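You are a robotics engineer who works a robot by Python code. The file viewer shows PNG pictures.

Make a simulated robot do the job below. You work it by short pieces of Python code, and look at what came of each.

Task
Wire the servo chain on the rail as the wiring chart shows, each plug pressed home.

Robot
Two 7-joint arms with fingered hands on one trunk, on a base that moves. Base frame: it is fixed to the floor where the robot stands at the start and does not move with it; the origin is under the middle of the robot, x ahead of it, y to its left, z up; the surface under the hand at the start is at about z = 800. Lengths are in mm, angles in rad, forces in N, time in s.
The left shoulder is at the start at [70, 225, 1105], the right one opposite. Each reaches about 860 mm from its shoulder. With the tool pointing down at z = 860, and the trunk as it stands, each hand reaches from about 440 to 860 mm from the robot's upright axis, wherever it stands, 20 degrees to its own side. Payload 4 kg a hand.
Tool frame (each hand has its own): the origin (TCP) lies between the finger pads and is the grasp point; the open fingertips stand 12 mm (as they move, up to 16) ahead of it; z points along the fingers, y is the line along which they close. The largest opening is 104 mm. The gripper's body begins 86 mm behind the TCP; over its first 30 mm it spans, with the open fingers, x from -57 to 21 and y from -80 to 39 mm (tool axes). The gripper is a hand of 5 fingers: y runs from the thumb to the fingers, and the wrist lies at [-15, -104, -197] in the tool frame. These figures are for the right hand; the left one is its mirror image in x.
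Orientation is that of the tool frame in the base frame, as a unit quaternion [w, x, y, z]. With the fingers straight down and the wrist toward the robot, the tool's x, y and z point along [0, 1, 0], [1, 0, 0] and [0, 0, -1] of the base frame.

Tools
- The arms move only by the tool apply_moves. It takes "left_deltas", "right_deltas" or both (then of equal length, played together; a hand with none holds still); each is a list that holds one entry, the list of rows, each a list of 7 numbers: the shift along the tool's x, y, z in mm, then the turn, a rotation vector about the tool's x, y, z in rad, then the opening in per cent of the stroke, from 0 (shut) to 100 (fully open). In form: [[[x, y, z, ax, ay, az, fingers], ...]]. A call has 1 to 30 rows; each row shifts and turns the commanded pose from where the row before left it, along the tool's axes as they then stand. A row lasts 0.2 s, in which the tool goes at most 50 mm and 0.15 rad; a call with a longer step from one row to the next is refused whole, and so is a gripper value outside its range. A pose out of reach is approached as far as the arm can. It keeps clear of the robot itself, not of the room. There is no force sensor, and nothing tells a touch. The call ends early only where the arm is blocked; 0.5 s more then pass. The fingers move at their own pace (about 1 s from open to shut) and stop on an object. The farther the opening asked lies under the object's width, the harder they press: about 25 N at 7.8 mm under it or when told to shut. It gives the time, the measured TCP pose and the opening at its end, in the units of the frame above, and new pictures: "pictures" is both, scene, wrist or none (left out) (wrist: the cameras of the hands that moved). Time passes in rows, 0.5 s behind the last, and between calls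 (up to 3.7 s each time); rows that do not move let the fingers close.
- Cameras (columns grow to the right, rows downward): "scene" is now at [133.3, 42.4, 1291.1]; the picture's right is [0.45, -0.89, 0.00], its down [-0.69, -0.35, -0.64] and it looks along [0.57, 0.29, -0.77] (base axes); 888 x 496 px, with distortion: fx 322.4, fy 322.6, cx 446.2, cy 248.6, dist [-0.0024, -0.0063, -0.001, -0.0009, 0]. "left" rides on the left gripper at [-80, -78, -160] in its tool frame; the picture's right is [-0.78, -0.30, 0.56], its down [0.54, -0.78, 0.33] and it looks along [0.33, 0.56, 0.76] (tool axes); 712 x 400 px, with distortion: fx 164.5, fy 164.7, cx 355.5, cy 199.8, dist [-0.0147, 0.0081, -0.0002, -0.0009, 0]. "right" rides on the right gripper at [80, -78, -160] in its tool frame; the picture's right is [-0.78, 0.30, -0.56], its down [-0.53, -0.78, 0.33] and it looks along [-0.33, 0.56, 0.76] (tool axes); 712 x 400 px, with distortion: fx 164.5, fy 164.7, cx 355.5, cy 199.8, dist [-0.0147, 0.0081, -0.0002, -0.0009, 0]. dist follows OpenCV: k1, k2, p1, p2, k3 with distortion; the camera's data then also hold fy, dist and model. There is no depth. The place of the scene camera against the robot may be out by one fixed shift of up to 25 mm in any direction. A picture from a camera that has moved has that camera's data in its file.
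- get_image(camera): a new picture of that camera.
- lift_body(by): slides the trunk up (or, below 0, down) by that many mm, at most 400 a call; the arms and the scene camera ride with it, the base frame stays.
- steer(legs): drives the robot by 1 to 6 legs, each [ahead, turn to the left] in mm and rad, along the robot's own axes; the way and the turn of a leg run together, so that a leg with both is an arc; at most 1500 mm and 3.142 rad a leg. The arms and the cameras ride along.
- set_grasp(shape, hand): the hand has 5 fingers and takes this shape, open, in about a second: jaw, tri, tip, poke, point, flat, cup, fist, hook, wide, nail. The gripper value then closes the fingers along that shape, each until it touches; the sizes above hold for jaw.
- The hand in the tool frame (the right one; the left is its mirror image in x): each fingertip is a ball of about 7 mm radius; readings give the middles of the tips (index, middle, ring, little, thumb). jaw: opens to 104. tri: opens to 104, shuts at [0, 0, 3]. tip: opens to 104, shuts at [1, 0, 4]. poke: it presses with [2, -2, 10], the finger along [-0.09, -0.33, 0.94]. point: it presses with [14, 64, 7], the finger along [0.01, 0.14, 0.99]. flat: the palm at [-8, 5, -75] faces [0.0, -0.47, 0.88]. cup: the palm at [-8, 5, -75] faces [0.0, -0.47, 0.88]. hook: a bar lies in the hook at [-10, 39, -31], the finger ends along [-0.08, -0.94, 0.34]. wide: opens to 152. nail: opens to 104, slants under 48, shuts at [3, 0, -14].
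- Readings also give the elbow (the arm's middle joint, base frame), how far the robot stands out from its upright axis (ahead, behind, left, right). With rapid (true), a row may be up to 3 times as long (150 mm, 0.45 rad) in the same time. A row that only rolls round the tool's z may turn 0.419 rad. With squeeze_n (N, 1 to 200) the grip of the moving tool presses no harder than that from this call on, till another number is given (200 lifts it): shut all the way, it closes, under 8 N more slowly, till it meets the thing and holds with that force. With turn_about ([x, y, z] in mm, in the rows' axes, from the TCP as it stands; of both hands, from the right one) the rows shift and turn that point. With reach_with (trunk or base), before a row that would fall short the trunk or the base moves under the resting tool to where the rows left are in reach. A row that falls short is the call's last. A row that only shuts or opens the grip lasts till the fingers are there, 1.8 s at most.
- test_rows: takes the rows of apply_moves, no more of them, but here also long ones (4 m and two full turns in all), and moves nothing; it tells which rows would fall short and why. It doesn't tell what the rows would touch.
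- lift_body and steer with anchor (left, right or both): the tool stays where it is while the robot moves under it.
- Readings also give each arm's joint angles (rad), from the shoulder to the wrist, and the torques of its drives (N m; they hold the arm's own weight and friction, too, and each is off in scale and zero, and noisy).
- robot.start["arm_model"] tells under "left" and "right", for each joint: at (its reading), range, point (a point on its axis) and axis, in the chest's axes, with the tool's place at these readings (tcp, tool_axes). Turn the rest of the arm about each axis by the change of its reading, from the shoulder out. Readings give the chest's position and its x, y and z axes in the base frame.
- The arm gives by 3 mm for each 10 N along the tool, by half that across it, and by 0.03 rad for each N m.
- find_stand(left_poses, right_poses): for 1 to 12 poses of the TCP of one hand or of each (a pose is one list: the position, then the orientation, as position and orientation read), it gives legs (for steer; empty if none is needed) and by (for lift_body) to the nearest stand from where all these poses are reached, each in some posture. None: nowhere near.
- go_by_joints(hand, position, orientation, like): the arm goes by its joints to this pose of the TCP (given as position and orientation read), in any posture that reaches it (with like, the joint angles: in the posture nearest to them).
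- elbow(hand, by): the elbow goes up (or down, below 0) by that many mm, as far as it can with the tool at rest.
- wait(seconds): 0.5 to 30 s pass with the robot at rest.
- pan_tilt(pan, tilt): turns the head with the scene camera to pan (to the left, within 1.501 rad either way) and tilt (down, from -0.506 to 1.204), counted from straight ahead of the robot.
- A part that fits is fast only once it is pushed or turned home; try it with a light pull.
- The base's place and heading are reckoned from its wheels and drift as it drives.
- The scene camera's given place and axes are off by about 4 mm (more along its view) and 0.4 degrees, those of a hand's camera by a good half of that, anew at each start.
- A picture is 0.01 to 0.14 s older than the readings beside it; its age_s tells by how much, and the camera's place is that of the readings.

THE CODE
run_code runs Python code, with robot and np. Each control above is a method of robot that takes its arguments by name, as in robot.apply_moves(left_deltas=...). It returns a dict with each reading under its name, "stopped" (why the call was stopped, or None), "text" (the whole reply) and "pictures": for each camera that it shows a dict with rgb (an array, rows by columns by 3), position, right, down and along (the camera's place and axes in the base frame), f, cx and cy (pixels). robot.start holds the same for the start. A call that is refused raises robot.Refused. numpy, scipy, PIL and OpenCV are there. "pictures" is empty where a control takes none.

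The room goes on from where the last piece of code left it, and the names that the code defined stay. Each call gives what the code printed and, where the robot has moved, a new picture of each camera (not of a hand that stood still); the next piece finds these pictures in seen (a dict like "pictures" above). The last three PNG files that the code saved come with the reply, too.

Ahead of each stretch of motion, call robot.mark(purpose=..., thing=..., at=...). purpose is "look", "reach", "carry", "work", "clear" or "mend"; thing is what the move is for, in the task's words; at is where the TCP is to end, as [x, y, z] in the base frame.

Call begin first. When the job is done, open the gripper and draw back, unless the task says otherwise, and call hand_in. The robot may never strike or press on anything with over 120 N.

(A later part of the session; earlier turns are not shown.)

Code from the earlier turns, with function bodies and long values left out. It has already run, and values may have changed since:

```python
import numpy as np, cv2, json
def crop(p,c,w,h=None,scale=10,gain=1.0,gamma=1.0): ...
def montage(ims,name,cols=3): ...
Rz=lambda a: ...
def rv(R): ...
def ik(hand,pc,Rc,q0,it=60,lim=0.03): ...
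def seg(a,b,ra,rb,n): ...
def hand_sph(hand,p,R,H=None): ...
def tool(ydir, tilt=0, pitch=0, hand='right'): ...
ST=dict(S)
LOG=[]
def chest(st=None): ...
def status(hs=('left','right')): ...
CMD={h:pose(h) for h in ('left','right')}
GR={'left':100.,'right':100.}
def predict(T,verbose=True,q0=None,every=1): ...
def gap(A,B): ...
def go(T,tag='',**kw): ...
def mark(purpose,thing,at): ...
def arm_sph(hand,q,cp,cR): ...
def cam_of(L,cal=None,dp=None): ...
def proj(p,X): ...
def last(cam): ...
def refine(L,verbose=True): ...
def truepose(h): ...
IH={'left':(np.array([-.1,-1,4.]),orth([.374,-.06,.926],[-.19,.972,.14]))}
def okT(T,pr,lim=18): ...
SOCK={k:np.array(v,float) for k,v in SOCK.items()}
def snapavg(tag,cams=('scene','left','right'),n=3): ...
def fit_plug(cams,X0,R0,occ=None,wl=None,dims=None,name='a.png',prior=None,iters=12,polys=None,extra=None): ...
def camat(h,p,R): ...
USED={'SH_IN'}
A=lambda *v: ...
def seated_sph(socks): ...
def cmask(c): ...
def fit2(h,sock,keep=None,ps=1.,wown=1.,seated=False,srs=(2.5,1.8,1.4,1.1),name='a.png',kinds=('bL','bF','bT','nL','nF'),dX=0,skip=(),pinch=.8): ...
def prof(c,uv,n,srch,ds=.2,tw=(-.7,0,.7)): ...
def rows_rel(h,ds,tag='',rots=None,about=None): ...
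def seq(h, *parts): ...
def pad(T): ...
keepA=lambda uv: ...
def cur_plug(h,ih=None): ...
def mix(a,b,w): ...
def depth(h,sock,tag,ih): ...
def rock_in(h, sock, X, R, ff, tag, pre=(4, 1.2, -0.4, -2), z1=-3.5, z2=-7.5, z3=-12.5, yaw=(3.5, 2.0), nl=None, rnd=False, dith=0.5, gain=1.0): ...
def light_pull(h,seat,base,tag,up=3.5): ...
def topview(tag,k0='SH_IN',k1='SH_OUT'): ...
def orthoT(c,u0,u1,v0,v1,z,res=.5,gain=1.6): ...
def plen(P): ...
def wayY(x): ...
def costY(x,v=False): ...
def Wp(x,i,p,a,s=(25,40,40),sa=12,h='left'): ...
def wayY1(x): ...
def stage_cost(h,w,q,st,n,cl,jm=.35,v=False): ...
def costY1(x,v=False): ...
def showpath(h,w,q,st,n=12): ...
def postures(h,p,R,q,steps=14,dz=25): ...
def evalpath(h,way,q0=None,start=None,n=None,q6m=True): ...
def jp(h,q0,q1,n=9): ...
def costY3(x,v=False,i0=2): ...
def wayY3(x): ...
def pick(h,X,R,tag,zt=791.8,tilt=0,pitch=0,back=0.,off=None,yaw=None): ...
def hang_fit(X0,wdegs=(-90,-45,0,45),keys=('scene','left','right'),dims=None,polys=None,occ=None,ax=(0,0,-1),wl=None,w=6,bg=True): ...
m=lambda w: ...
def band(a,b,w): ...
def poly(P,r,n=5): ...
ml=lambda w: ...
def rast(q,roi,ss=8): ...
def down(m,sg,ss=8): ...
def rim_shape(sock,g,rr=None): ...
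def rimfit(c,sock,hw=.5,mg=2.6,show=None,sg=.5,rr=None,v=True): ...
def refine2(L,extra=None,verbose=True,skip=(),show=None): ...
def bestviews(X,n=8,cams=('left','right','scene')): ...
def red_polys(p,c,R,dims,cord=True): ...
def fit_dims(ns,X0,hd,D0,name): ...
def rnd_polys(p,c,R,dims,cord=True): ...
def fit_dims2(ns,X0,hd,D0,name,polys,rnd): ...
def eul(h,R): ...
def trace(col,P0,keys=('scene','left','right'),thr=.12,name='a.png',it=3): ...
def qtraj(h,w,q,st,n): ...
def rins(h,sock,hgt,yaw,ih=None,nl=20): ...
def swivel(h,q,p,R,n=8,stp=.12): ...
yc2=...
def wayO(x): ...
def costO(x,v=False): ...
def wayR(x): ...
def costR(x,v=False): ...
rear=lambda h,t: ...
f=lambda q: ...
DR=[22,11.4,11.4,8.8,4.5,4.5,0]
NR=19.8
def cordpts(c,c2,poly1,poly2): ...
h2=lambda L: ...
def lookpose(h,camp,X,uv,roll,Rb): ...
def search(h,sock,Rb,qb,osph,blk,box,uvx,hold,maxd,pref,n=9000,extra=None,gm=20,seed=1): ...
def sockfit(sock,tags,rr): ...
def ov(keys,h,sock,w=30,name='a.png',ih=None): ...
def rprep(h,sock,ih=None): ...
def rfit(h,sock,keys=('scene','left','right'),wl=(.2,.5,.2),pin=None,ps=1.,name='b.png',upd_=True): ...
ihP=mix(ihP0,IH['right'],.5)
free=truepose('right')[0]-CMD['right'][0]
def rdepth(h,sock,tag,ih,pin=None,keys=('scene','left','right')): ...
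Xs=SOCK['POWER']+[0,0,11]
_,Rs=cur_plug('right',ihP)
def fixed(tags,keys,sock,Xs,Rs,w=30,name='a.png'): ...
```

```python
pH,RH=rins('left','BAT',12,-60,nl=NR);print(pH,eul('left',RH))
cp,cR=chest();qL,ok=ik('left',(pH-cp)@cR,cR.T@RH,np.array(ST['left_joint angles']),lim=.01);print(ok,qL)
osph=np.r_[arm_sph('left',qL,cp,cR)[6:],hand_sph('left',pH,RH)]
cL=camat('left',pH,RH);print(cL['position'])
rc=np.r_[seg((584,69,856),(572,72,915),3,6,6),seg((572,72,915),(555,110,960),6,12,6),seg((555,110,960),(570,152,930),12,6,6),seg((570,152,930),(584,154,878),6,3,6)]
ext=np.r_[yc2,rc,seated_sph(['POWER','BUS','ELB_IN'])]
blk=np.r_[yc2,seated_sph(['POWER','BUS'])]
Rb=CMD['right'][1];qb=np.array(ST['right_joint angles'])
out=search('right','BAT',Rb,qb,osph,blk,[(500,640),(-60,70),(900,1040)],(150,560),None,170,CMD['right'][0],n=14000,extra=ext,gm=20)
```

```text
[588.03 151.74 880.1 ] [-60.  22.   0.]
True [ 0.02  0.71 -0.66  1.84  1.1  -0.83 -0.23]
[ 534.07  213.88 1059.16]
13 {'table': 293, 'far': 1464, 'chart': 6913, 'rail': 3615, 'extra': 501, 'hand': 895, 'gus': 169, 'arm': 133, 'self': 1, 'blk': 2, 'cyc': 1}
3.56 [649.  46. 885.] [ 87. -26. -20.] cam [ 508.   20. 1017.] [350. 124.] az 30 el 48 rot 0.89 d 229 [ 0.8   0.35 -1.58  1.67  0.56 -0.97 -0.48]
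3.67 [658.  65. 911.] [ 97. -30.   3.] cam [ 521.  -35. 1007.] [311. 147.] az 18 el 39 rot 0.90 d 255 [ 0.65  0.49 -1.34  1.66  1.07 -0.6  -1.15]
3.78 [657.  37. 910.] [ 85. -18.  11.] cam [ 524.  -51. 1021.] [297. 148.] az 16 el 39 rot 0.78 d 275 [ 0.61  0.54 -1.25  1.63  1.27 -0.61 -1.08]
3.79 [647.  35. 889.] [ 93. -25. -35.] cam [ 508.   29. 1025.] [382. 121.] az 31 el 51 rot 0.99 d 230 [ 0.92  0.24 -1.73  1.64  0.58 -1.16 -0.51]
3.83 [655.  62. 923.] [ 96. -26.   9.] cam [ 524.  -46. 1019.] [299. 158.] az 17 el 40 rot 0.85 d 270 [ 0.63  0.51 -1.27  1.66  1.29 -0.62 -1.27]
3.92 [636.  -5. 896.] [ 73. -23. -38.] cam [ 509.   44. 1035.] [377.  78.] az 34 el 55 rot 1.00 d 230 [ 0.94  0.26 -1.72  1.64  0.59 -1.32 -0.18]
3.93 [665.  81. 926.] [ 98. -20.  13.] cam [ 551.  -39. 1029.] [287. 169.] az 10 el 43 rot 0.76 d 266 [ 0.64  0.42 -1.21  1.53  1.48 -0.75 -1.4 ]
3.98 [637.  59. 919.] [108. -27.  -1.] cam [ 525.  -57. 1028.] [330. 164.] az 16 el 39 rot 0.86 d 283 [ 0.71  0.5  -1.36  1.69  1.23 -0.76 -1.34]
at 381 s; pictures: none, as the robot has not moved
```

```python
out2=search('right','BAT',Rb,qb,osph,blk,[(480,600),(-50,80),(930,1050)],(100,620),None,200,CMD['right'][0],n=50000,extra=ext,gm=20,seed=2)
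print()
for o in sorted(out2,key=lambda o:o[8])[:10]: print(o[1].round(),eul('right',o[2]),'cam',o[3].round(),np.round(o[4]),'az %.0f el %.0f rot %.2f d %.0f'%o[5:9],o[9])
print()
for o in sorted(out2,key=lambda o:o[7])[:10]: print(o[1].round(),eul('right',o[2]),'cam',o[3].round(),np.round(o[4]),'az %.0f el %.0f rot %.2f d %.0f'%o[5:9],o[9])
```

```text
203 {'arm': 1936, 'rail': 14884, 'gus': 1801, 'hand': 6078, 'table': 2425, 'extra': 4130, 'chart': 15269, 'far': 2471, 'cyc': 785, 'self': 13, 'blk': 5}
3.40 [630.  19. 863.] [ 88. -19. -22.] cam [ 504.   -0. 1011.] [379. 121.] az 27 el 43 rot 0.79 d 238 [ 0.81  0.38 -1.6   1.64  0.68 -0.98 -0.53]
3.49 [640.  29. 891.] [ 71. -32. -31.] cam [ 491.   61. 1012.] [360. 103.] az 45 el 51 rot 1.07 d 211 [ 0.84  0.25 -1.69  1.68  0.35 -1.27 -0.15]
3.50 [615.  26. 873.] [ 74. -11. -12.] cam [ 498.   11. 1028.] [344. 132.] az 31 el 47 rot 0.72 d 246 [ 0.74  0.45 -1.49  1.69  0.73 -0.91 -0.31]
3.51 [610.  33. 872.] [78. -4. -6.] cam [ 509.  -10. 1033.] [344. 147.] az 24 el 46 rot 0.58 d 258 [ 0.72  0.47 -1.43  1.63  1.01 -0.84 -0.55]
3.58 [625.  50. 866.] [105.  -5.  -7.] cam [ 553.  -30. 1028.] [364. 162.] az 9 el 44 rot 0.48 d 260 [ 0.79  0.32 -1.43  1.4   1.31 -1.01 -1.17]
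3.60 [610.  -2. 880.] [ 62. -24. -42.] cam [ 499.   78. 1018.] [385.  79.] az 48 el 56 rot 1.08 d 205 [ 0.91  0.19 -1.75  1.58  0.58 -1.44  0.01]
3.61 [613.  18. 871.] [ 82.  -6. -15.] cam [ 516.   -4. 1038.] [359. 132.] az 23 el 48 rot 0.60 d 256 [ 0.81  0.42 -1.52  1.61  0.95 -0.97 -0.51]
3.61 [621.  41. 878.] [92.  2.  1.] cam [ 551.  -41. 1040.] [346. 164.] az 9 el 44 rot 0.36 d 276 [ 0.74  0.38 -1.34  1.42  1.43 -0.99 -1.07]

[610.  -2. 880.] [ 62. -24. -42.] cam [ 499.   78. 1018.] [385.  79.] az 48 el 56 rot 1.08 d 205 [ 0.91  0.19 -1.75  1.58  0.58 -1.44  0.01]
[631.  13. 901.] [ 49. -30. -20.] cam [ 494.   79. 1022.] [305.  88.] az 50 el 56 rot 1.17 d 210 [ 0.73  0.33 -1.55  1.77  0.21 -1.33  0.2 ]
[ 694.  123. 1000.] [ 97. -52.  26.] cam [531.  17. 999.] [131. 146.] az 21 el 46 rot 1.36 d 211 [ 0.78  0.5  -1.59  1.7   1.45  0.12 -1.42]
[640.  29. 891.] [ 71. -32. -31.] cam [ 491.   61. 1012.] [360. 103.] az 45 el 51 rot 1.07 d 211 [ 0.84  0.25 -1.69  1.68  0.35 -1.27 -0.15]
[670.  64. 959.] [ 70. -55. -27.] cam [ 485.   71. 1018.] [311.  77.] az 50 el 53 rot 1.38 d 214 [ 0.81  0.23 -1.7   1.81 -0.05 -1.33 -0.21]
[690.  72. 971.] [ 73. -53. -22.] cam [ 506.   66. 1033.] [279.  65.] az 42 el 58 rot 1.33 d 219 [ 0.81  0.26 -1.62  1.82  0.02 -1.2  -0.26]
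[695.  66. 975.] [ 67. -50. -19.] cam [ 513.   80. 1043.] [248.  61.] az 44 el 62 rot 1.30 d 220 [ 0.82  0.24 -1.59  1.8   0.04 -1.25 -0.14]
[667.  10. 935.] [ 43. -30. -11.] cam [ 524.   79. 1047.] [222.  84.] az 39 el 64 rot 1.27 d 221 [ 0.71  0.35 -1.44  1.81  0.14 -1.3   0.27]
[624.   8. 894.] [ 40. -15. -18.] cam [ 526.   77. 1048.] [276. 107.] az 37 el 64 rot 1.16 d 222 [ 0.75  0.37 -1.49  1.74  0.45 -1.27  0.36]
[616. -23. 903.] [ 68. -29. -51.] cam [ 493.   62. 1028.] [421.  62.] az 44 el 54 rot 1.18 d 222 [ 0.98  0.16 -1.83  1.61  0.59 -1.54 -0.11]

[621.  41. 878.] [92.  2.  1.] cam [ 551.  -41. 1040.] [346. 164.] az 9 el 44 rot 0.36 d 276 [ 0.74  0.38 -1.34  1.42  1.43 -0.99 -1.07]
[625.  50. 866.] [105.  -5.  -7.] cam [ 553.  -30. 1028.] [364. 162.] az 9 el 44 rot 0.48 d 260 [ 0.79  0.32 -1.43  1.4   1.31 -1.01 -1.17]
[610.  33. 872.] [78. -4. -6.] cam [ 509.  -10. 1033.] [344. 147.] az 24 el 46 rot 0.58 d 258 [ 0.72  0.47 -1.43  1.63  1.01 -0.84 -0.55]
[613.  18. 871.] [ 82.  -6. -15.] cam [ 516.   -4. 1038.] [359. 132.] az 23 el 48 rot 0.60 d 256 [ 0.81  0.42 -1.52  1.61  0.95 -0.97 -0.51]
[630.  57. 905.] [84. -4. 15.] cam [ 529.  -48. 1034.] [310. 182.] az 15 el 42 rot 0.61 d 280 [ 0.6   0.48 -1.19  1.54  1.52 -0.78 -1.16]
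[611.  24. 880.] [ 83.  -7. -18.] cam [ 510.    7. 1046.] [360. 138.] az 27 el 50 rot 0.63 d 257 [ 0.83  0.4  -1.55  1.65  0.9  -1.02 -0.46]
[619.  31. 884.] [ 81. -12. -11.] cam [ 502.   -1. 1037.] [346. 141.] az 28 el 47 rot 0.68 d 258 [ 0.77  0.45 -1.49  1.7   0.82 -0.91 -0.48]
[664. 115. 948.] [95. -9. 25.] cam [ 576.  -27. 1048.] [263. 213.] az 3 el 48 rot 0.69 d 270 [ 0.63  0.3  -1.09  1.36  1.74 -0.93 -1.48]
[651.  60. 902.] [ 86. -16.  -8.] cam [ 529.   12. 1046.] [318. 146.] az 21 el 53 rot 0.69 d 250 [ 0.8   0.38 -1.47  1.64  0.89 -0.88 -0.6 ]
[665.  79. 926.] [ 92. -11.  20.] cam [ 561.  -47. 1033.] [280. 184.] az 6 el 43 rot 0.69 d 274 [ 0.61  0.39 -1.12  1.42  1.66 -0.84 -1.44]
at 381 s; pictures: none, as the robot has not moved
```

```python
p0,R0=CMD['right'];g0=GR['right']
best=[]
for pe,e in [((640,40,892),(86,-20,-5)),((640,35,890),(84,-20,-12)),((645,40,895),(88,-24,-10)),((635,30,885),(84,-18,-15))]:
    Re=tool(*e);w1=(p0+A(9,0,24),R0,22);w2=(A(615,60,890),mix((p0,R0),(A(*pe),Re),.35)[1],22);w3=(A(*pe),Re,22)
    ev=evalpath('right',[w1,w2,w3],n=16)
    c=camat('right',A(*pe),Re)
    lsp=np.r_[arm_sph('left',np.array(ST['left_joint angles']),cp,cR)[6:],hand_sph('left',*CMD['left'])]
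    print(pe,e,'cl %.0f %s jm %.2f'%ev[:3],ev[3],'cam',c['position'].round(),proj(c,SOCK['BAT']).round(),'yellow',[int(gap(s,yc2)) for s in ev[4]],'left',[int(gap(s,lsp)) for s in ev[4]],'hover',int(gap(ev[4][-1],osph)),'red',int(gap(ev[4][-1],rc)))
print(eul('right',tool(86,-20,-5)))
```

```text
(640, 40, 892) (86, -20, -5) cl 26 cyc jm 0.54 [ 0.68  0.47 -1.38  1.7   0.82 -0.79 -0.7 ] cam [ 507.  -17. 1023.] [330. 140.] yellow [20, 24, 26, 27, 29, 30, 32, 35, 37, 39, 42, 43, 40, 36, 33, 29] left [48, 49, 49, 51, 53, 55, 56, 57, 59, 60, 61, 63, 65, 66, 68, 69] hover 28 red 34
(640, 35, 890) (84, -20, -12) cl 26 chart jm 0.54 [ 0.73  0.43 -1.45  1.7   0.7  -0.9  -0.55] cam [ 507.   -1. 1028.] [338. 131.] yellow [20, 24, 26, 28, 29, 31, 32, 35, 37, 39, 42, 44, 42, 38, 35, 31] left [48, 48, 49, 51, 53, 54, 55, 57, 58, 60, 62, 64, 66, 68, 71, 73] hover 30 red 31
(645, 40, 895) (88, -24, -10) cl 26 chart jm 0.54 [ 0.71  0.45 -1.43  1.72  0.7  -0.84 -0.67] cam [ 507.  -12. 1022.] [336. 133.] yellow [20, 24, 26, 28, 29, 31, 33, 36, 39, 42, 45, 44, 41, 38, 35, 31] left [48, 48, 49, 51, 53, 55, 56, 57, 58, 60, 61, 62, 64, 65, 67, 68] hover 27 red 32
(635, 30, 885) (84, -18, -15) cl 26 chart jm 0.54 [ 0.76  0.42 -1.49  1.69  0.72 -0.95 -0.52] cam [ 508.    1. 1029.] [346. 129.] yellow [20, 24, 26, 28, 29, 31, 32, 34, 36, 38, 40, 42, 41, 38, 34, 29] left [48, 48, 49, 50, 52, 54, 55, 57, 59, 61, 64, 66, 69, 72, 76, 79] hover 33 red 28
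[ 86. -20.  -5.]
at 381 s; pictures: none, as the robot has not moved
```

```python
pe=A(642,38,893);Re=tool(86,-21,-8)
GR['right']=22
w1=(p0+A(9,0,24),R0,22);w2=(A(615,60,890),mix((p0,R0),(pe,Re),.35)[1],22);w3=(pe,Re,22)
T=pad({'right':seq('right',1,([w1,w2,w3],11))});GR['right']=g0
pr=predict(T,every=2)
if okT(T,pr,18):
    mark('clear','red plug in CONTROL POWER',pe);go(T,'rclear');USED.append('POWER') if isinstance(USED,list) else USED.add('POWER')
    snapavg('rclear2',n=3)
    for k in ('scene','left','right'): refine(last(k),False)
    fixed(['rclear2'],('scene','left','right'),'POWER',Xs,Rs,w=40)
```

```text
rows 12 {'right': (np.float64(15.3), np.float64(0.107))}
r 0 [587.  73. 852.] ok elb [ 456. -190. 1145.] arm 31 chart hand 22 chart 0.76 0.14 -1.36 1.03 1.61 -1.28 -1.20
r 2 [597.  73. 876.] ok elb [ 462. -197. 1154.] arm 36 chart hand 27 chart 0.79 0.15 -1.35 1.08 1.62 -1.31 -1.15
r 4 [610.  65. 888.] ok elb [ 451. -231. 1159.] arm 54 cyc hand 29 chart 0.80 0.26 -1.37 1.31 1.49 -1.17 -1.03
r 6 [623.  54. 891.] ok elb [ 436. -259. 1162.] arm 55 cyc hand 29 chart 0.79 0.36 -1.39 1.50 1.29 -1.02 -0.91
r 8 [634.  45. 893.] ok elb [ 418. -277. 1161.] arm 46 cyc hand 30 chart 0.76 0.43 -1.42 1.64 1.01 -0.89 -0.76
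r 10 [641.  39. 893.] ok elb [ 403. -284. 1155.] arm 33 cyc hand 31 chart 0.72 0.47 -1.42 1.71 0.80 -0.83 -0.67
r 11 [642.  38. 893.] ok elb [ 400. -285. 1153.] arm 30 cyc hand 31 chart 0.70 0.47 -1.42 1.72 0.76 -0.82 -0.65
min clearance 22 chart
['every row is in reach']
right err [-0.18 -0.89  1.8 ] deg [-0.14 -0.34  0.44]
t 384.5 chest [ 228.4   126.91 1382.8 ] head -14.3
right p [641.82  37.11 894.8 ] open 21.9 elbow [ 397.4  -284.71 1153.8 ] q 0.70 0.47 -1.41 1.72 0.76 -0.83 -0.67 arm 30 cyc hand 33 chart
at 385 s; pictures: scene, right, a.png
```

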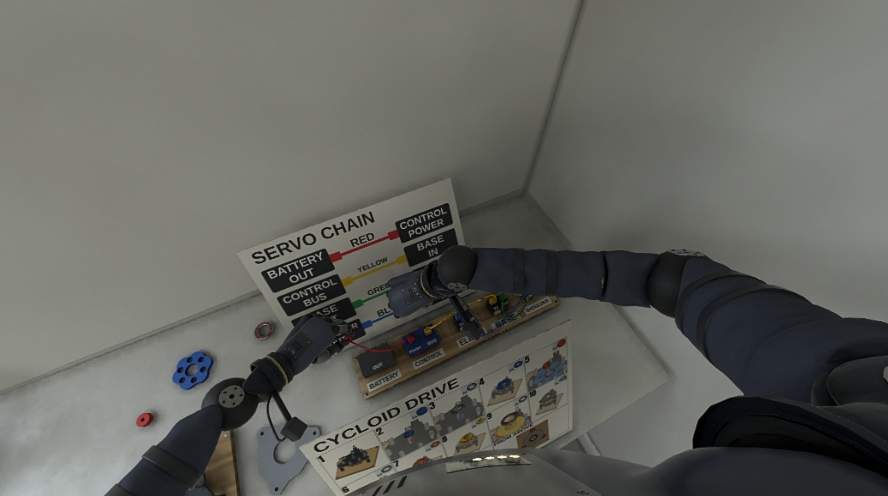

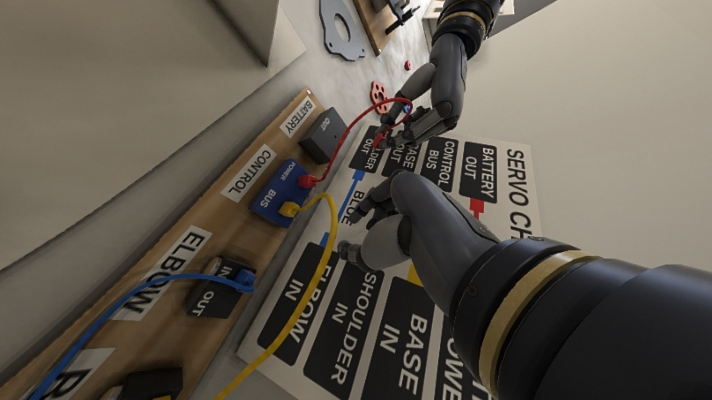

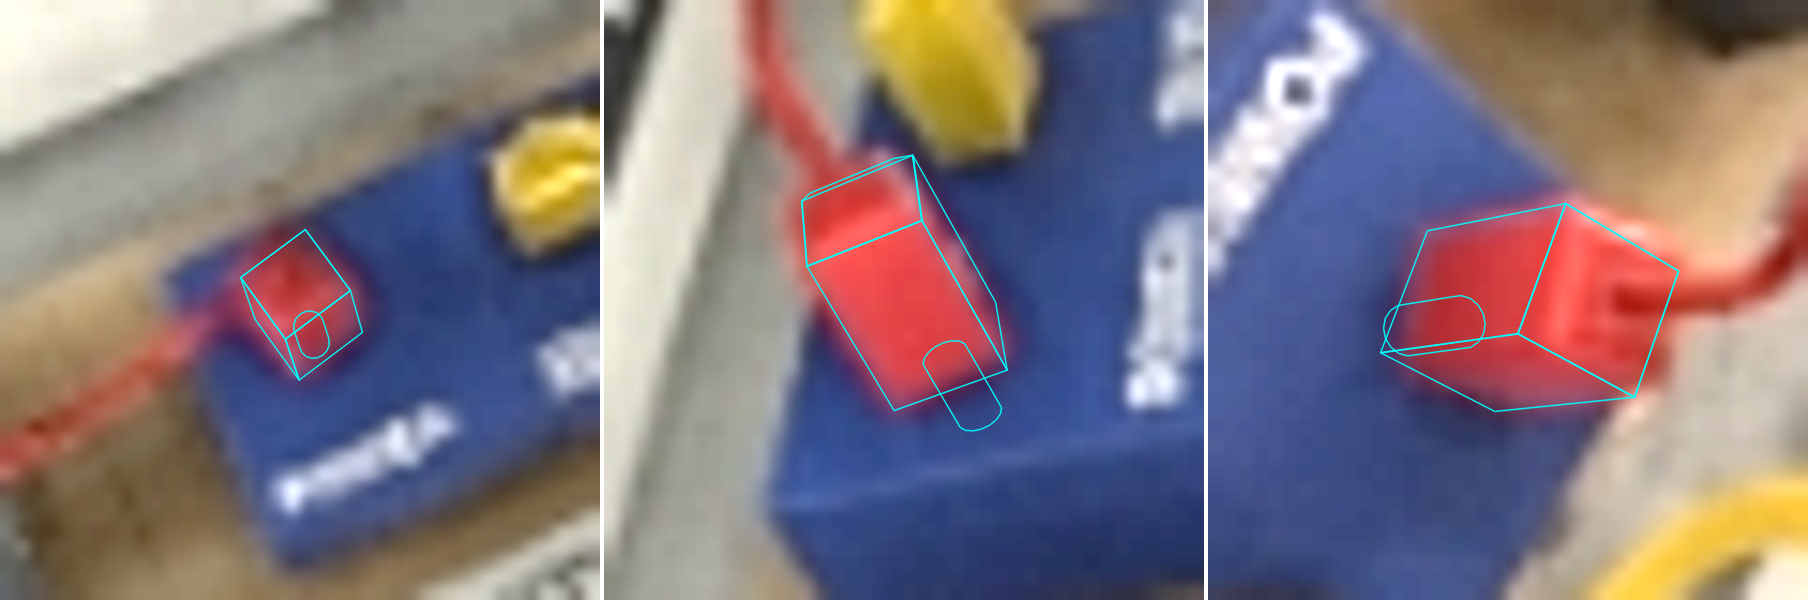

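```python
def ovp(keys,h,w=30,name='a.png',ih=None):
    ims=[];X,R=cur_plug(h,ih)
    for k in keys:
        c=cam_of(last(k));im,o=crop(c,proj(c,X+R[:,0]*4),w,w,scale=600//w,gain=2.6,gamma=.8);sc=600//w;raw=im.copy();f=lambda q:((proj(c,q)-o+.5)*sc*16).astype(np.int32)
        for l,q in red_polys(c,X,R,DR,False): cv2.polylines(im,[cv2.convexHull(f(q))],True,(0,255,255),1,cv2.LINE_AA,4)
        ims.append((raw,im))
    montage([i[0] for i in ims]+[i[1] for i in ims],name,len(keys))
ovp(('scene','left','right'),'left',w=40)
```

```text
at 385 s; pictures: a.png
```

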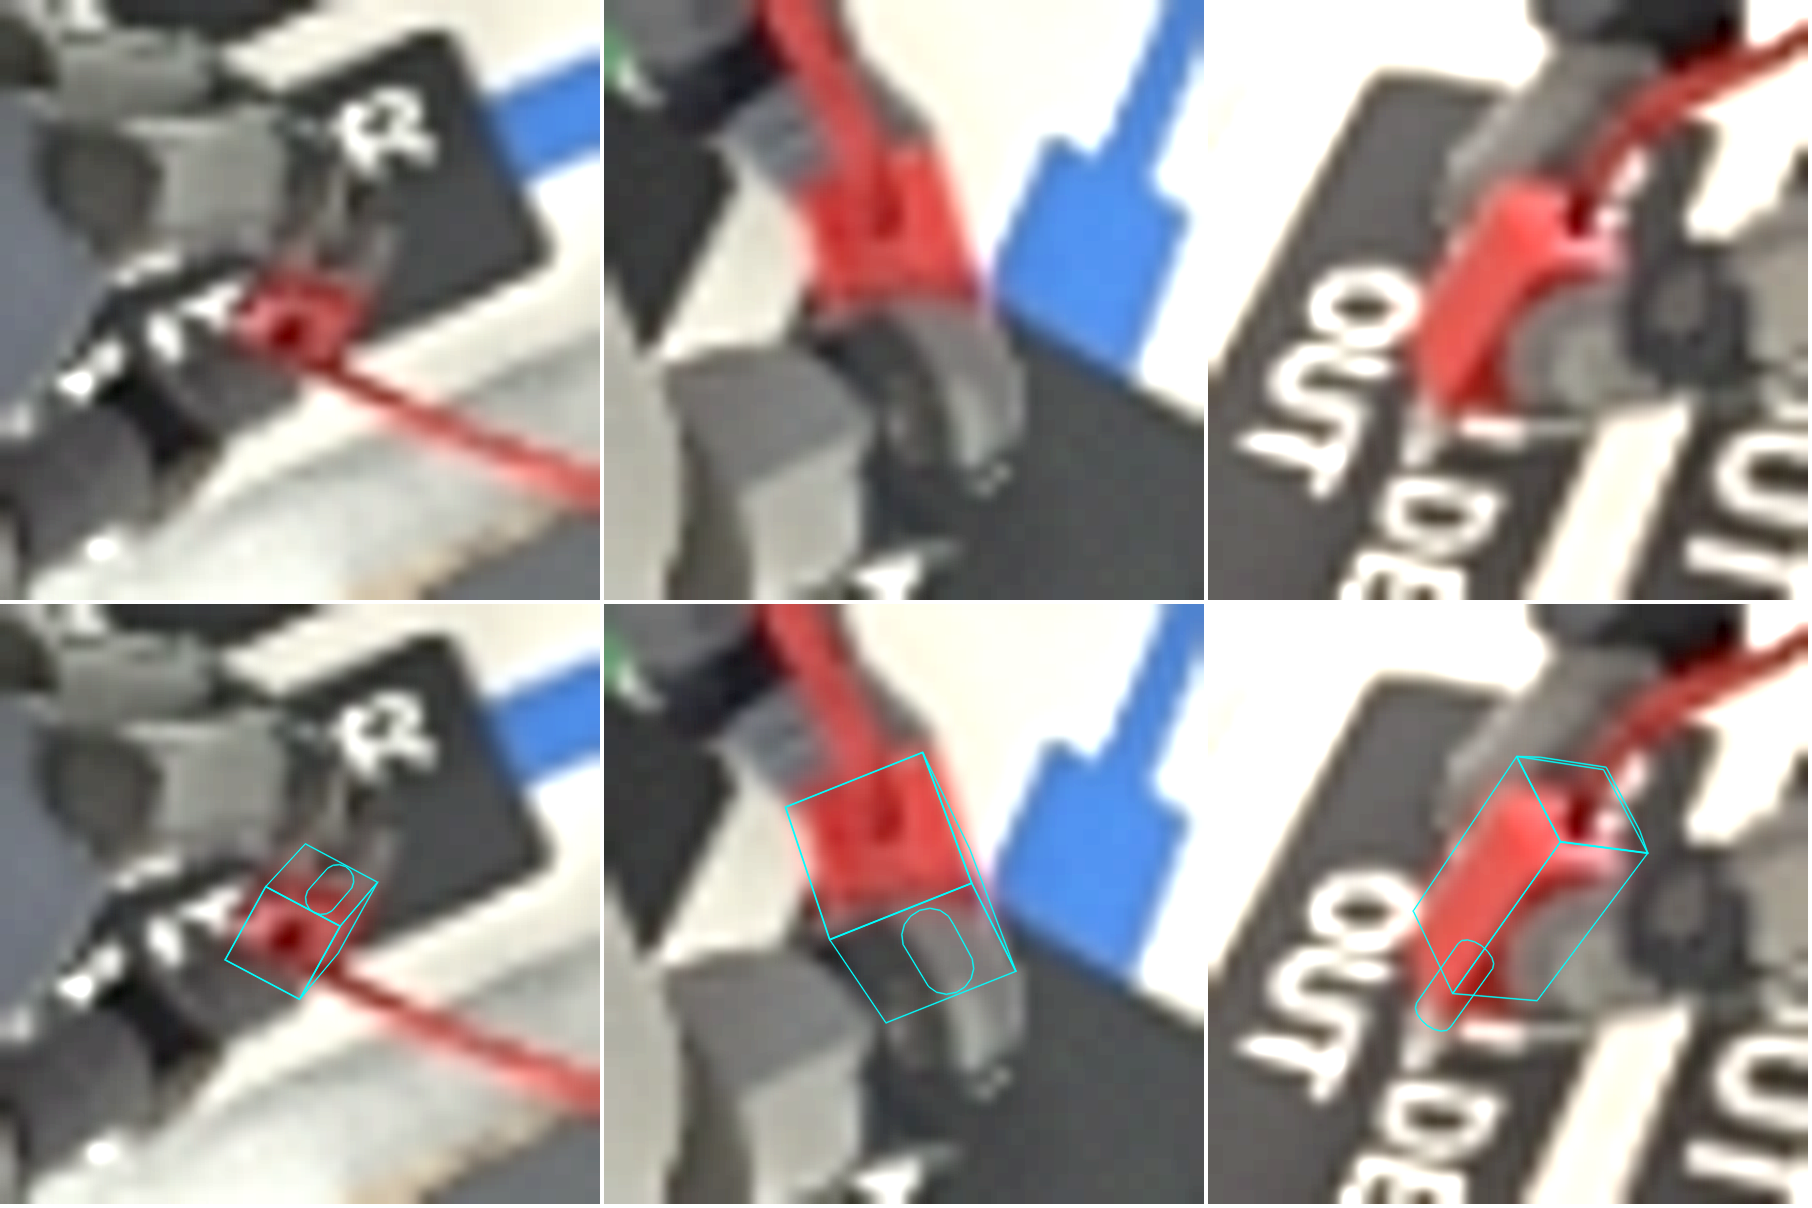

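```python
ihL0=IH['left']
X,R=rfit('left','BAT',wl=(.15,.3,.3),ps=3.)
print(IH['left'])
ovp(('scene','left','right'),'left',w=40)
```

```text
plug [629.46, 182.34, 886.13] axis [0.523, -0.235, -0.819] width [0.412, -0.772, 0.484] sd [0.13, 0.17, 0.14] [1.2, 0.8, 1.1] rms 4.75
plug in tool [-1.25, -2.02, 6.88] pinch mid [-1.35 -2.65  2.85] pinch in plug frame [-3.8, -0.55, -1.39] axis in tool [0.372, 0.035, 0.928] width in tool [-0.048, 0.999, -0.019]
tip-socket [56.13 24.07 25.3 ] shoulder gap 32.52 tilt [ 30.  -13.4] true-cmd [0.1  0.34 2.1 ]
(array([-1.25, -2.02,  6.88]), array([[ 0.37, -0.05, -0.93],
       [ 0.03,  1.  , -0.04],
       [ 0.93, -0.02,  0.37]]))
at 385 s; pictures: b.png, a.png
```

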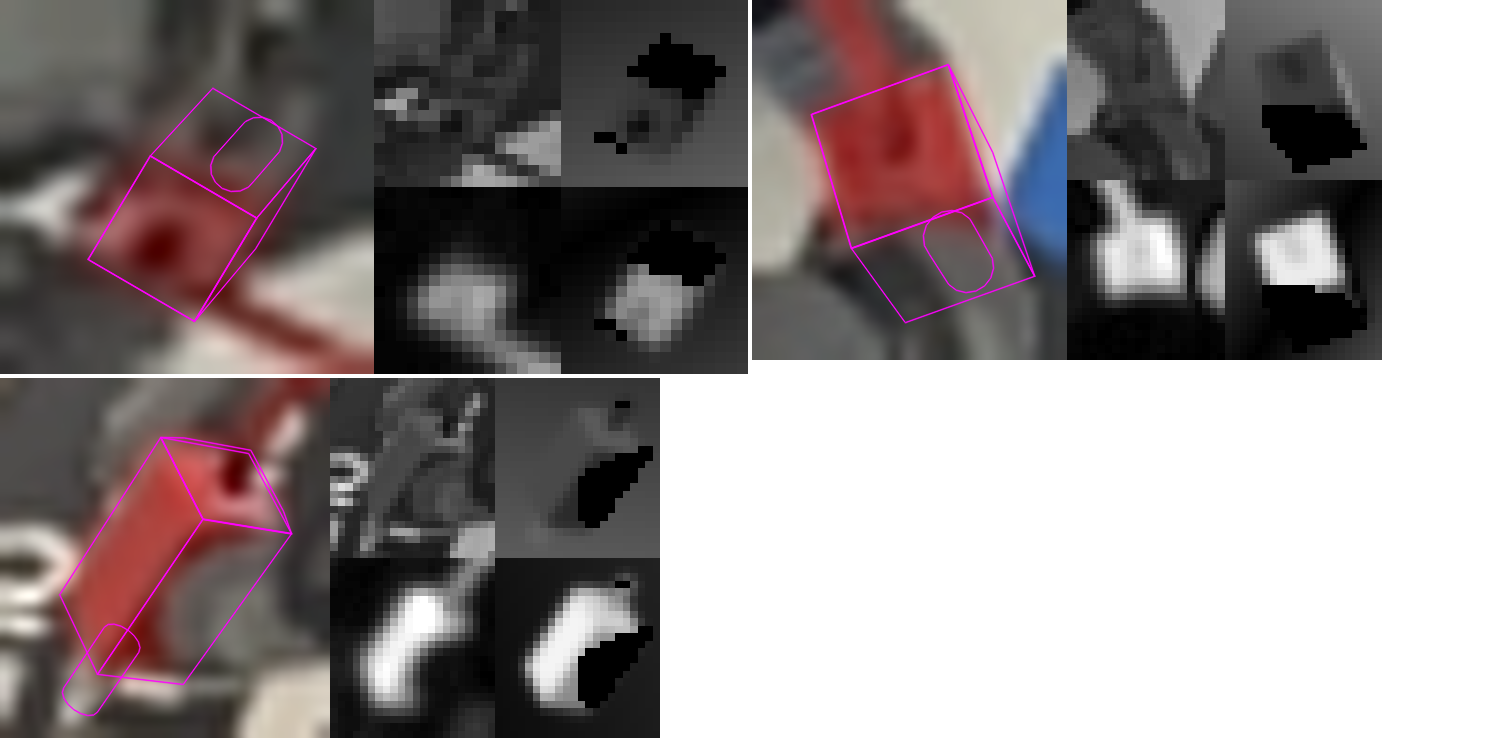

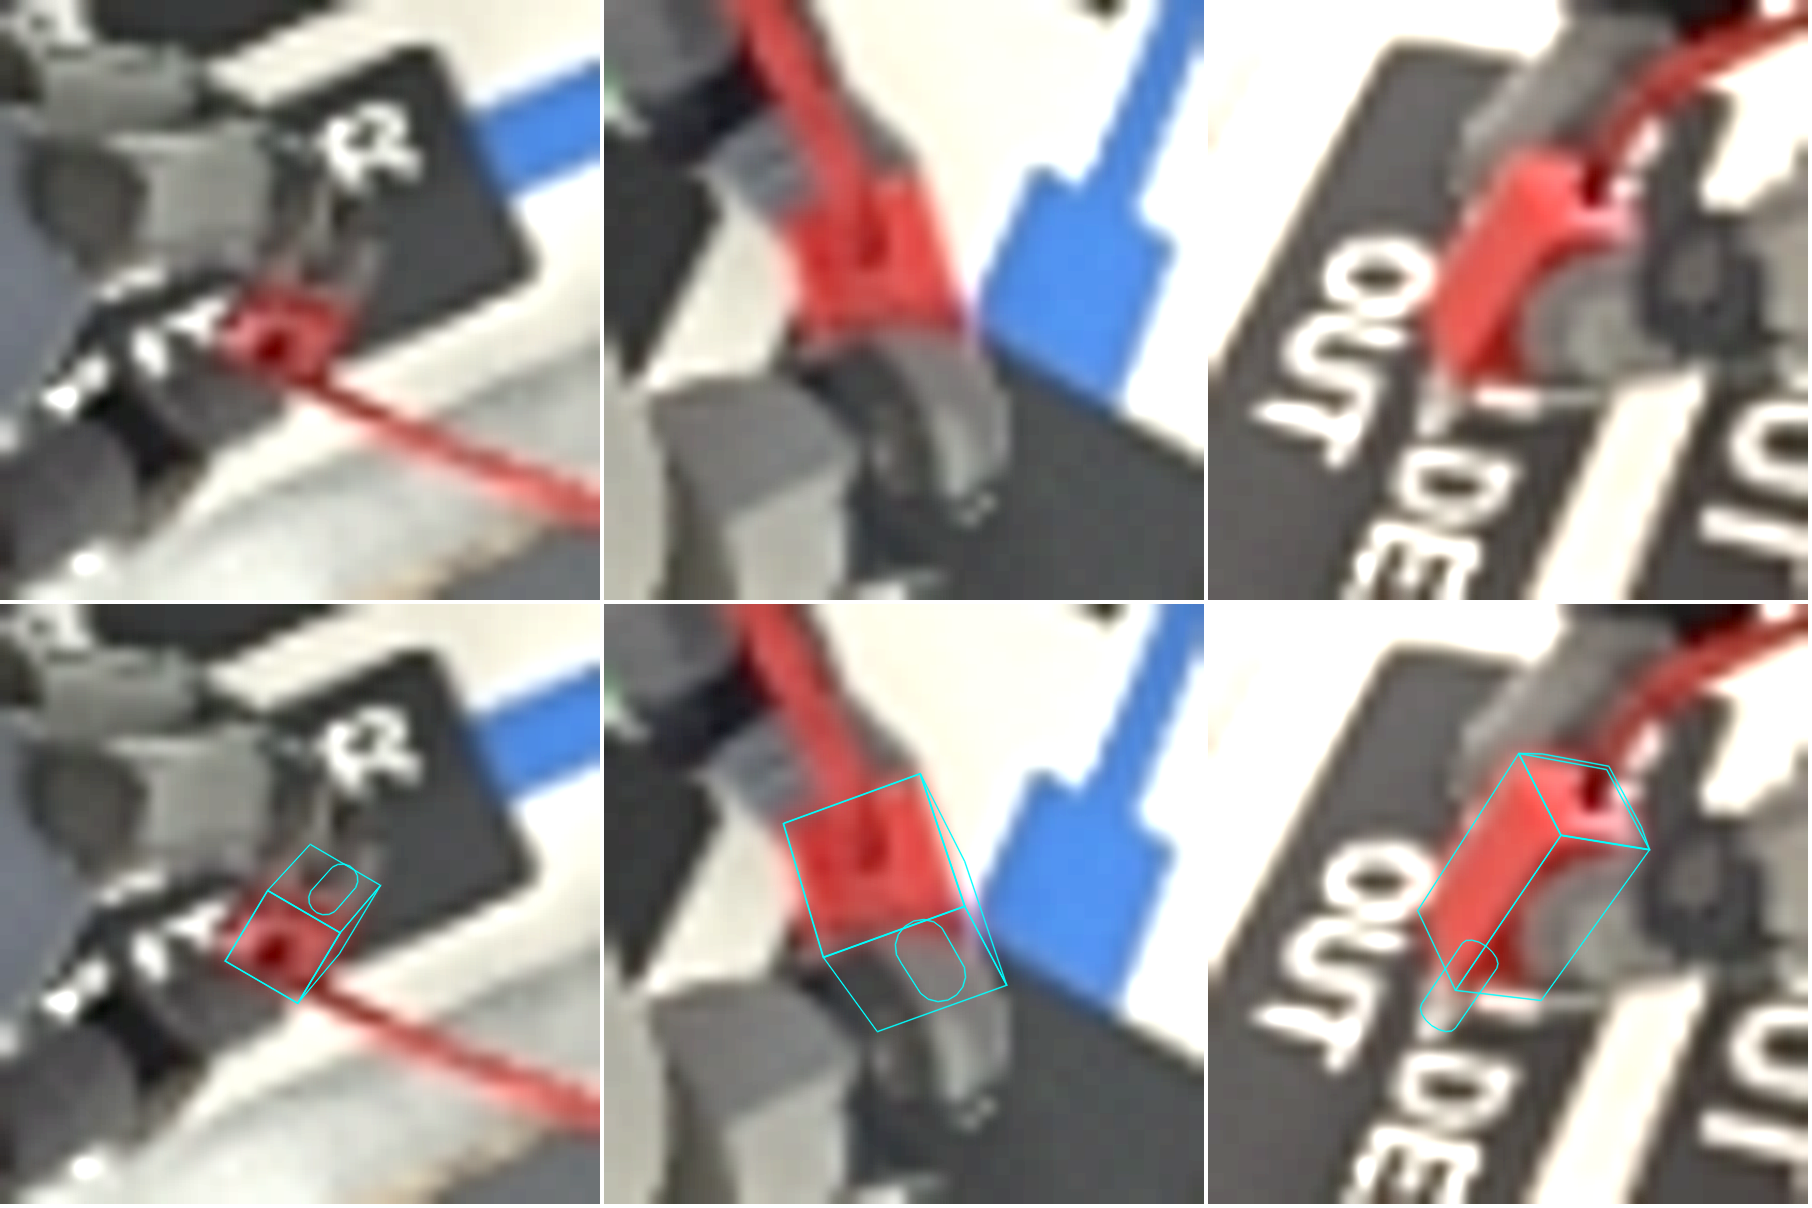

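```python
cs=[dict(refine(last(k),False)) for k in ('scene','left','right')]
for c in cs:
    r=c['rgb'].astype(float);ye=((r[...,1]-r[...,2])>22)&((r[...,0]-r[...,2])>40)&(r[...,1]>.62*r[...,0]);c['keep']=cv2.dilate(ye.astype(np.uint8),np.ones((3,3),np.uint8))==0
for y0 in (0,-15,15):
    Rq=Rz(np.radians(y0))@Rs
    Xp,Rp=fit_plug(cs,Xs,Rq,wl=[.3,.4,.4],dims=DR,polys=red_polys,name='b.png',prior=lambda X,R:np.r_[(X-Xs)/3,rv(R@Rq.T)/A(.1,.1,.5)])
    print(Xp-Xs,np.degrees(np.arctan2(Rp[1,1],Rp[0,1])))
```

```text
plug [584.38, 69.4, 846.8] axis [-0.025, -0.045, -0.999] width [-0.343, 0.939, -0.033] sd [0.06, 0.08, 0.12] [0.8, 0.4, 0.5] rms 5.08
[0.5  0.7  1.29] 110.07291442466921
plug [584.37, 69.35, 846.76] axis [-0.025, -0.042, -0.999] width [-0.34, 0.94, -0.031] sd [0.06, 0.07, 0.12] [0.8, 0.4, 0.5] rms 5.04
[0.5  0.65 1.24] 109.8912360240207
plug [584.39, 69.61, 846.56] axis [0.005, -0.051, -0.999] width [-0.487, 0.872, -0.047] sd [0.06, 0.07, 0.12] [0.6, 0.4, 0.5] rms 5.08
[0.52 0.91 1.04] 119.17858512629071
at 385 s; pictures: b.png
```

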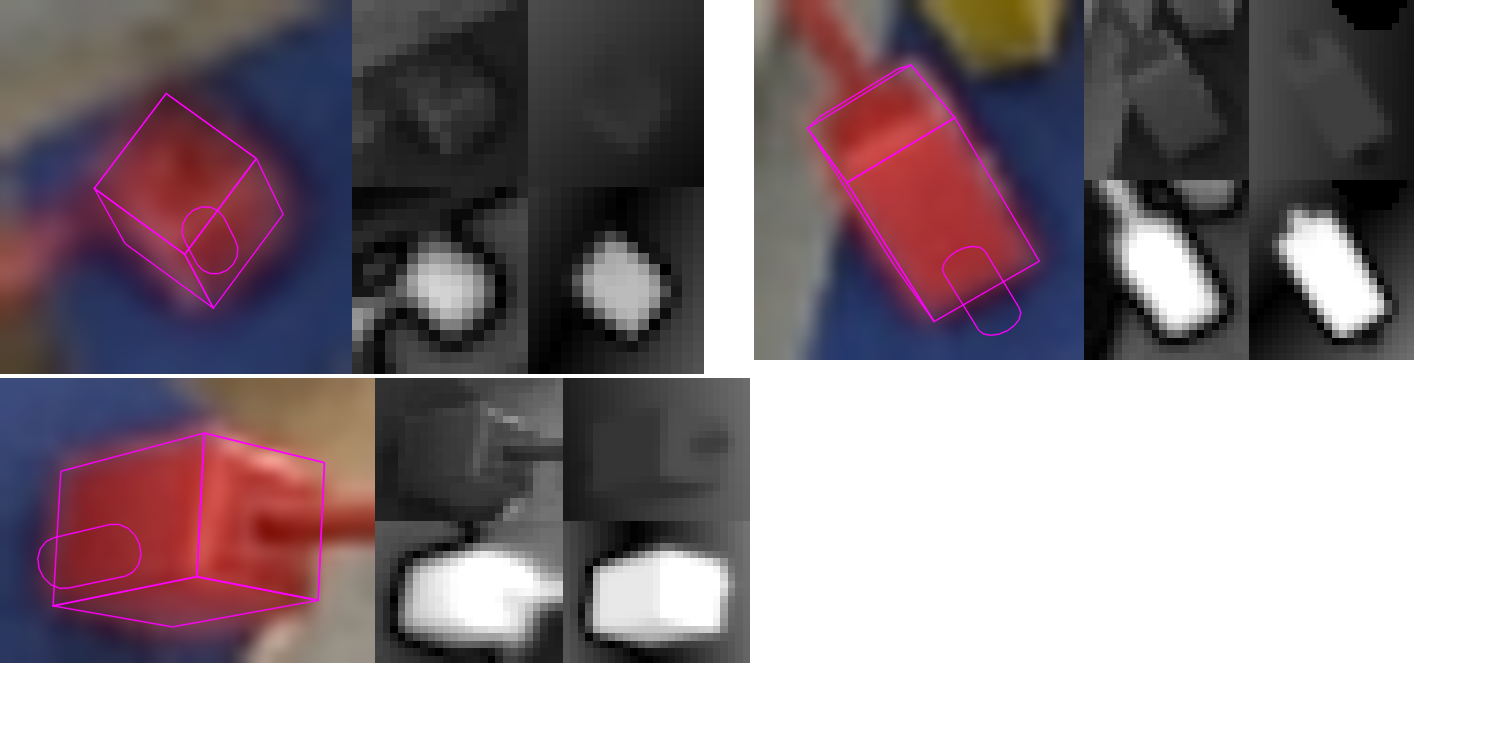

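```python
ims=[]
for k,w in (('left',24),('scene',16)):
    c0=cam_of(last(k));uv=proj(c0,SOCK['POWER']+[0,0,9])
    for t in ('rp2','rpl2','rclear2'):
        L=[l for l in LOG if l['cam']==k and l['tag']==t][-1];c=cam_of(L);sc=600//w
        im,o=crop(c,uv,w,w,scale=sc,gain=3,gamma=.8);print(k,t,proj(c,SOCK['POWER']))
        for g in range(0,600,50): cv2.line(im,(g,0),(g,600),(255,255,255),1) if g%100==0 else None;cv2.line(im,(0,g),(600,g),(255,255,255),1) if g%100==0 else None
        ims.append(cv2.resize(im,(600,600)))
montage(ims,'a.png',3)
```

```text
left rp2 [428.73 189.39]
left rpl2 [429.25 189.29]
left rclear2 [429.18 189.22]
scene rp2 [411.02 339.95]
scene rpl2 [411.05 340.36]
scene rclear2 [411.04 340.18]
at 385 s; pictures: a.png
```

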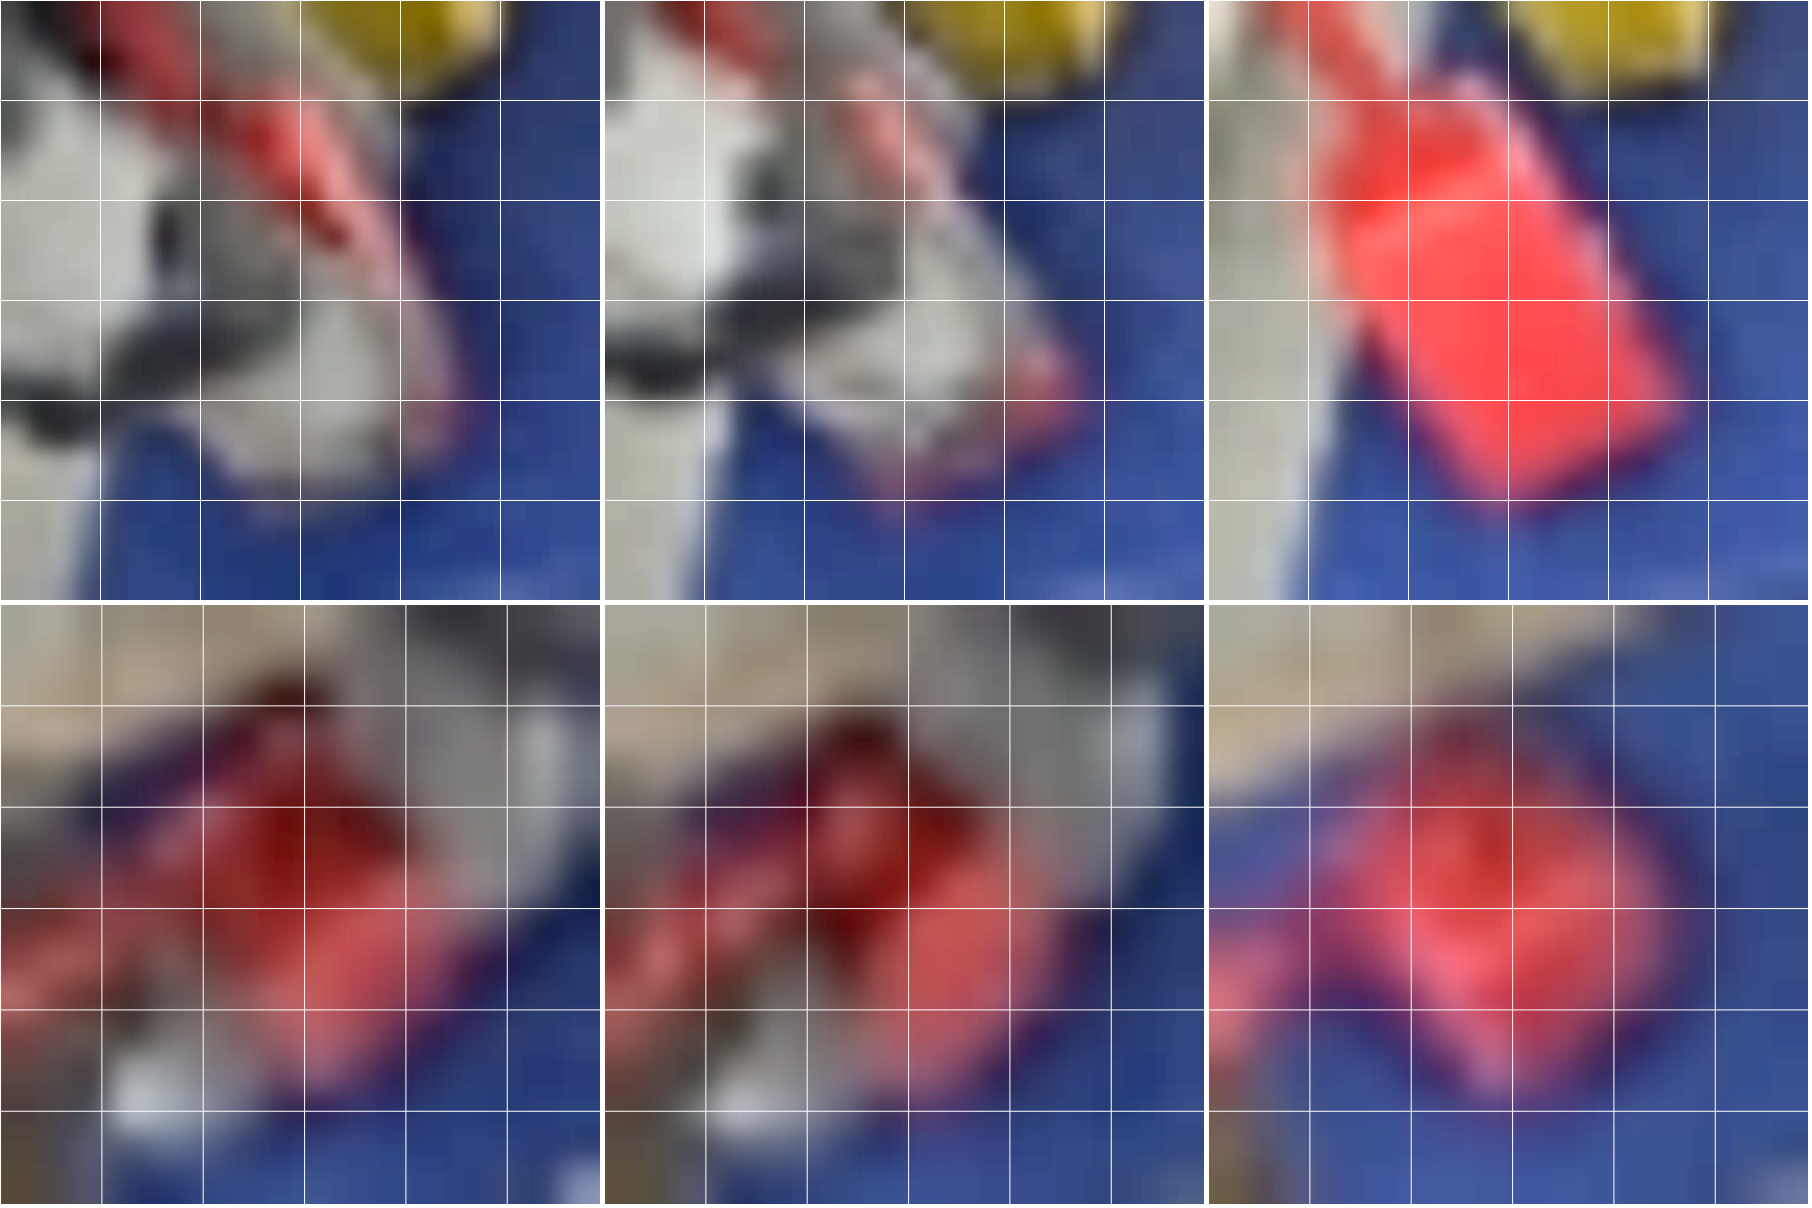

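```python
pH,RH=rins('left','BAT',9,-60,nl=NR);off=truepose('left')[0]-CMD['left'][0];print(pH,eul('left',RH),off)
pH=pH-A(0,0,1.5)
pl,Rl=CMD['left'];m=mix((pl,Rl),(pH,RH),.6);m=(A(600,161,890),m[1])
T=pad({'left':seq('left',([(*m,0),(pH,RH,0)],9))})
pr=predict(T,every=1)
rsp=np.r_[arm_sph('right',np.array(ST['right_joint angles']),*chest())[6:],hand_sph('right',*CMD['right'])]
print('gap',[int(gap(s,rsp)) for q,s in pr['left']])
print('tip',[np.round(p+R@(IH['left'][0]+IH['left'][1][:,0]*NR)-SOCK['BAT']).tolist() for p,R,g in T['left']])
if okT(T,pr,18) and min(gap(s,rsp) for q,s in pr['left'])>15:
    mark('carry','red plug to BATTERY OUT',pH);go(T,'hovB')
    snapavg('hovB2',n=4)
    for k in ('scene','left','right'): refine(last(k),False)
    rprep('left','BAT');ov(('scene','left','right'),'left','BAT',w=40)
```

```text
[588.02 153.55 879.24] [-60.  22.  -2.] [0.1  0.34 2.1 ]
rows 9 {'left': (np.float64(10.3), np.float64(0.103))}
l 0 [627. 182. 891.] ok elb [ 367.  560. 1148.] arm 103 cyc hand 28 chart -0.25 0.80 -0.53 1.85 1.65 -0.22 -1.14
l 1 [623. 178. 891.] ok elb [ 386.  567. 1157.] arm 101 cyc hand 30 chart -0.18 0.85 -0.63 1.87 1.42 -0.20 -0.84
l 2 [616. 173. 891.] ok elb [ 387.  562. 1152.] arm 96 cyc hand 27 cyc -0.17 0.83 -0.61 1.89 1.19 -0.30 -0.58
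l 3 [608. 166. 891.] ok elb [ 385.  551. 1142.] arm 91 cyc hand 26 cyc -0.16 0.78 -0.57 1.91 1.08 -0.47 -0.44
l 4 [601. 161. 890.] ok elb [ 392.  542. 1135.] arm 92 cyc hand 31 cyc -0.13 0.75 -0.57 1.92 1.04 -0.61 -0.34
l 5 [595. 158. 887.] ok elb [ 402.  533. 1129.] arm 93 cyc hand 34 chart -0.07 0.73 -0.59 1.91 1.03 -0.73 -0.27
l 6 [591. 155. 883.] ok elb [ 412.  525. 1125.] arm 95 cyc hand 32 chart -0.03 0.71 -0.61 1.88 1.04 -0.81 -0.24
l 7 [589. 154. 880.] ok elb [ 418.  520. 1122.] arm 97 cyc hand 30 chart 0.00 0.70 -0.62 1.86 1.05 -0.86 -0.22
l 8 [588. 154. 878.] ok elb [ 421.  517. 1121.] arm 98 cyc hand 29 chart 0.02 0.69 -0.63 1.84 1.06 -0.89 -0.21
gap [68, 63, 56, 47, 41, 35, 32, 30, 30]
tip [[53.0, 22.0, 23.0], [47.0, 18.0, 22.0], [38.0, 14.0, 22.0], [28.0, 9.0, 21.0], [18.0, 5.0, 20.0], [10.0, 2.0, 17.0], [5.0, 1.0, 13.0], [2.0, 0.0, 9.0], [0.0, 0.0, 7.0]]
min clearance 26 cyc
['every row is in reach']
left err [0.7  0.88 1.36] deg [ 0.2  -0.08  0.26]
t 386.7 chest [ 228.62  126.94 1382.8 ] head -14.3
left p [588.73 154.43 879.1 ] open 6.9 elbow [ 415.13  512.15 1120.  ] q -0.00 0.67 -0.60 1.84 1.04 -0.90 -0.22 arm 95 cyc hand 29 chart
tip-socket [0.07 0.65 8.98] shoulder gap 17.78 tilt [-0.   0.2] true-cmd [0.07 0.58 1.48]
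at 387 s; pictures: scene, left, a.png
```

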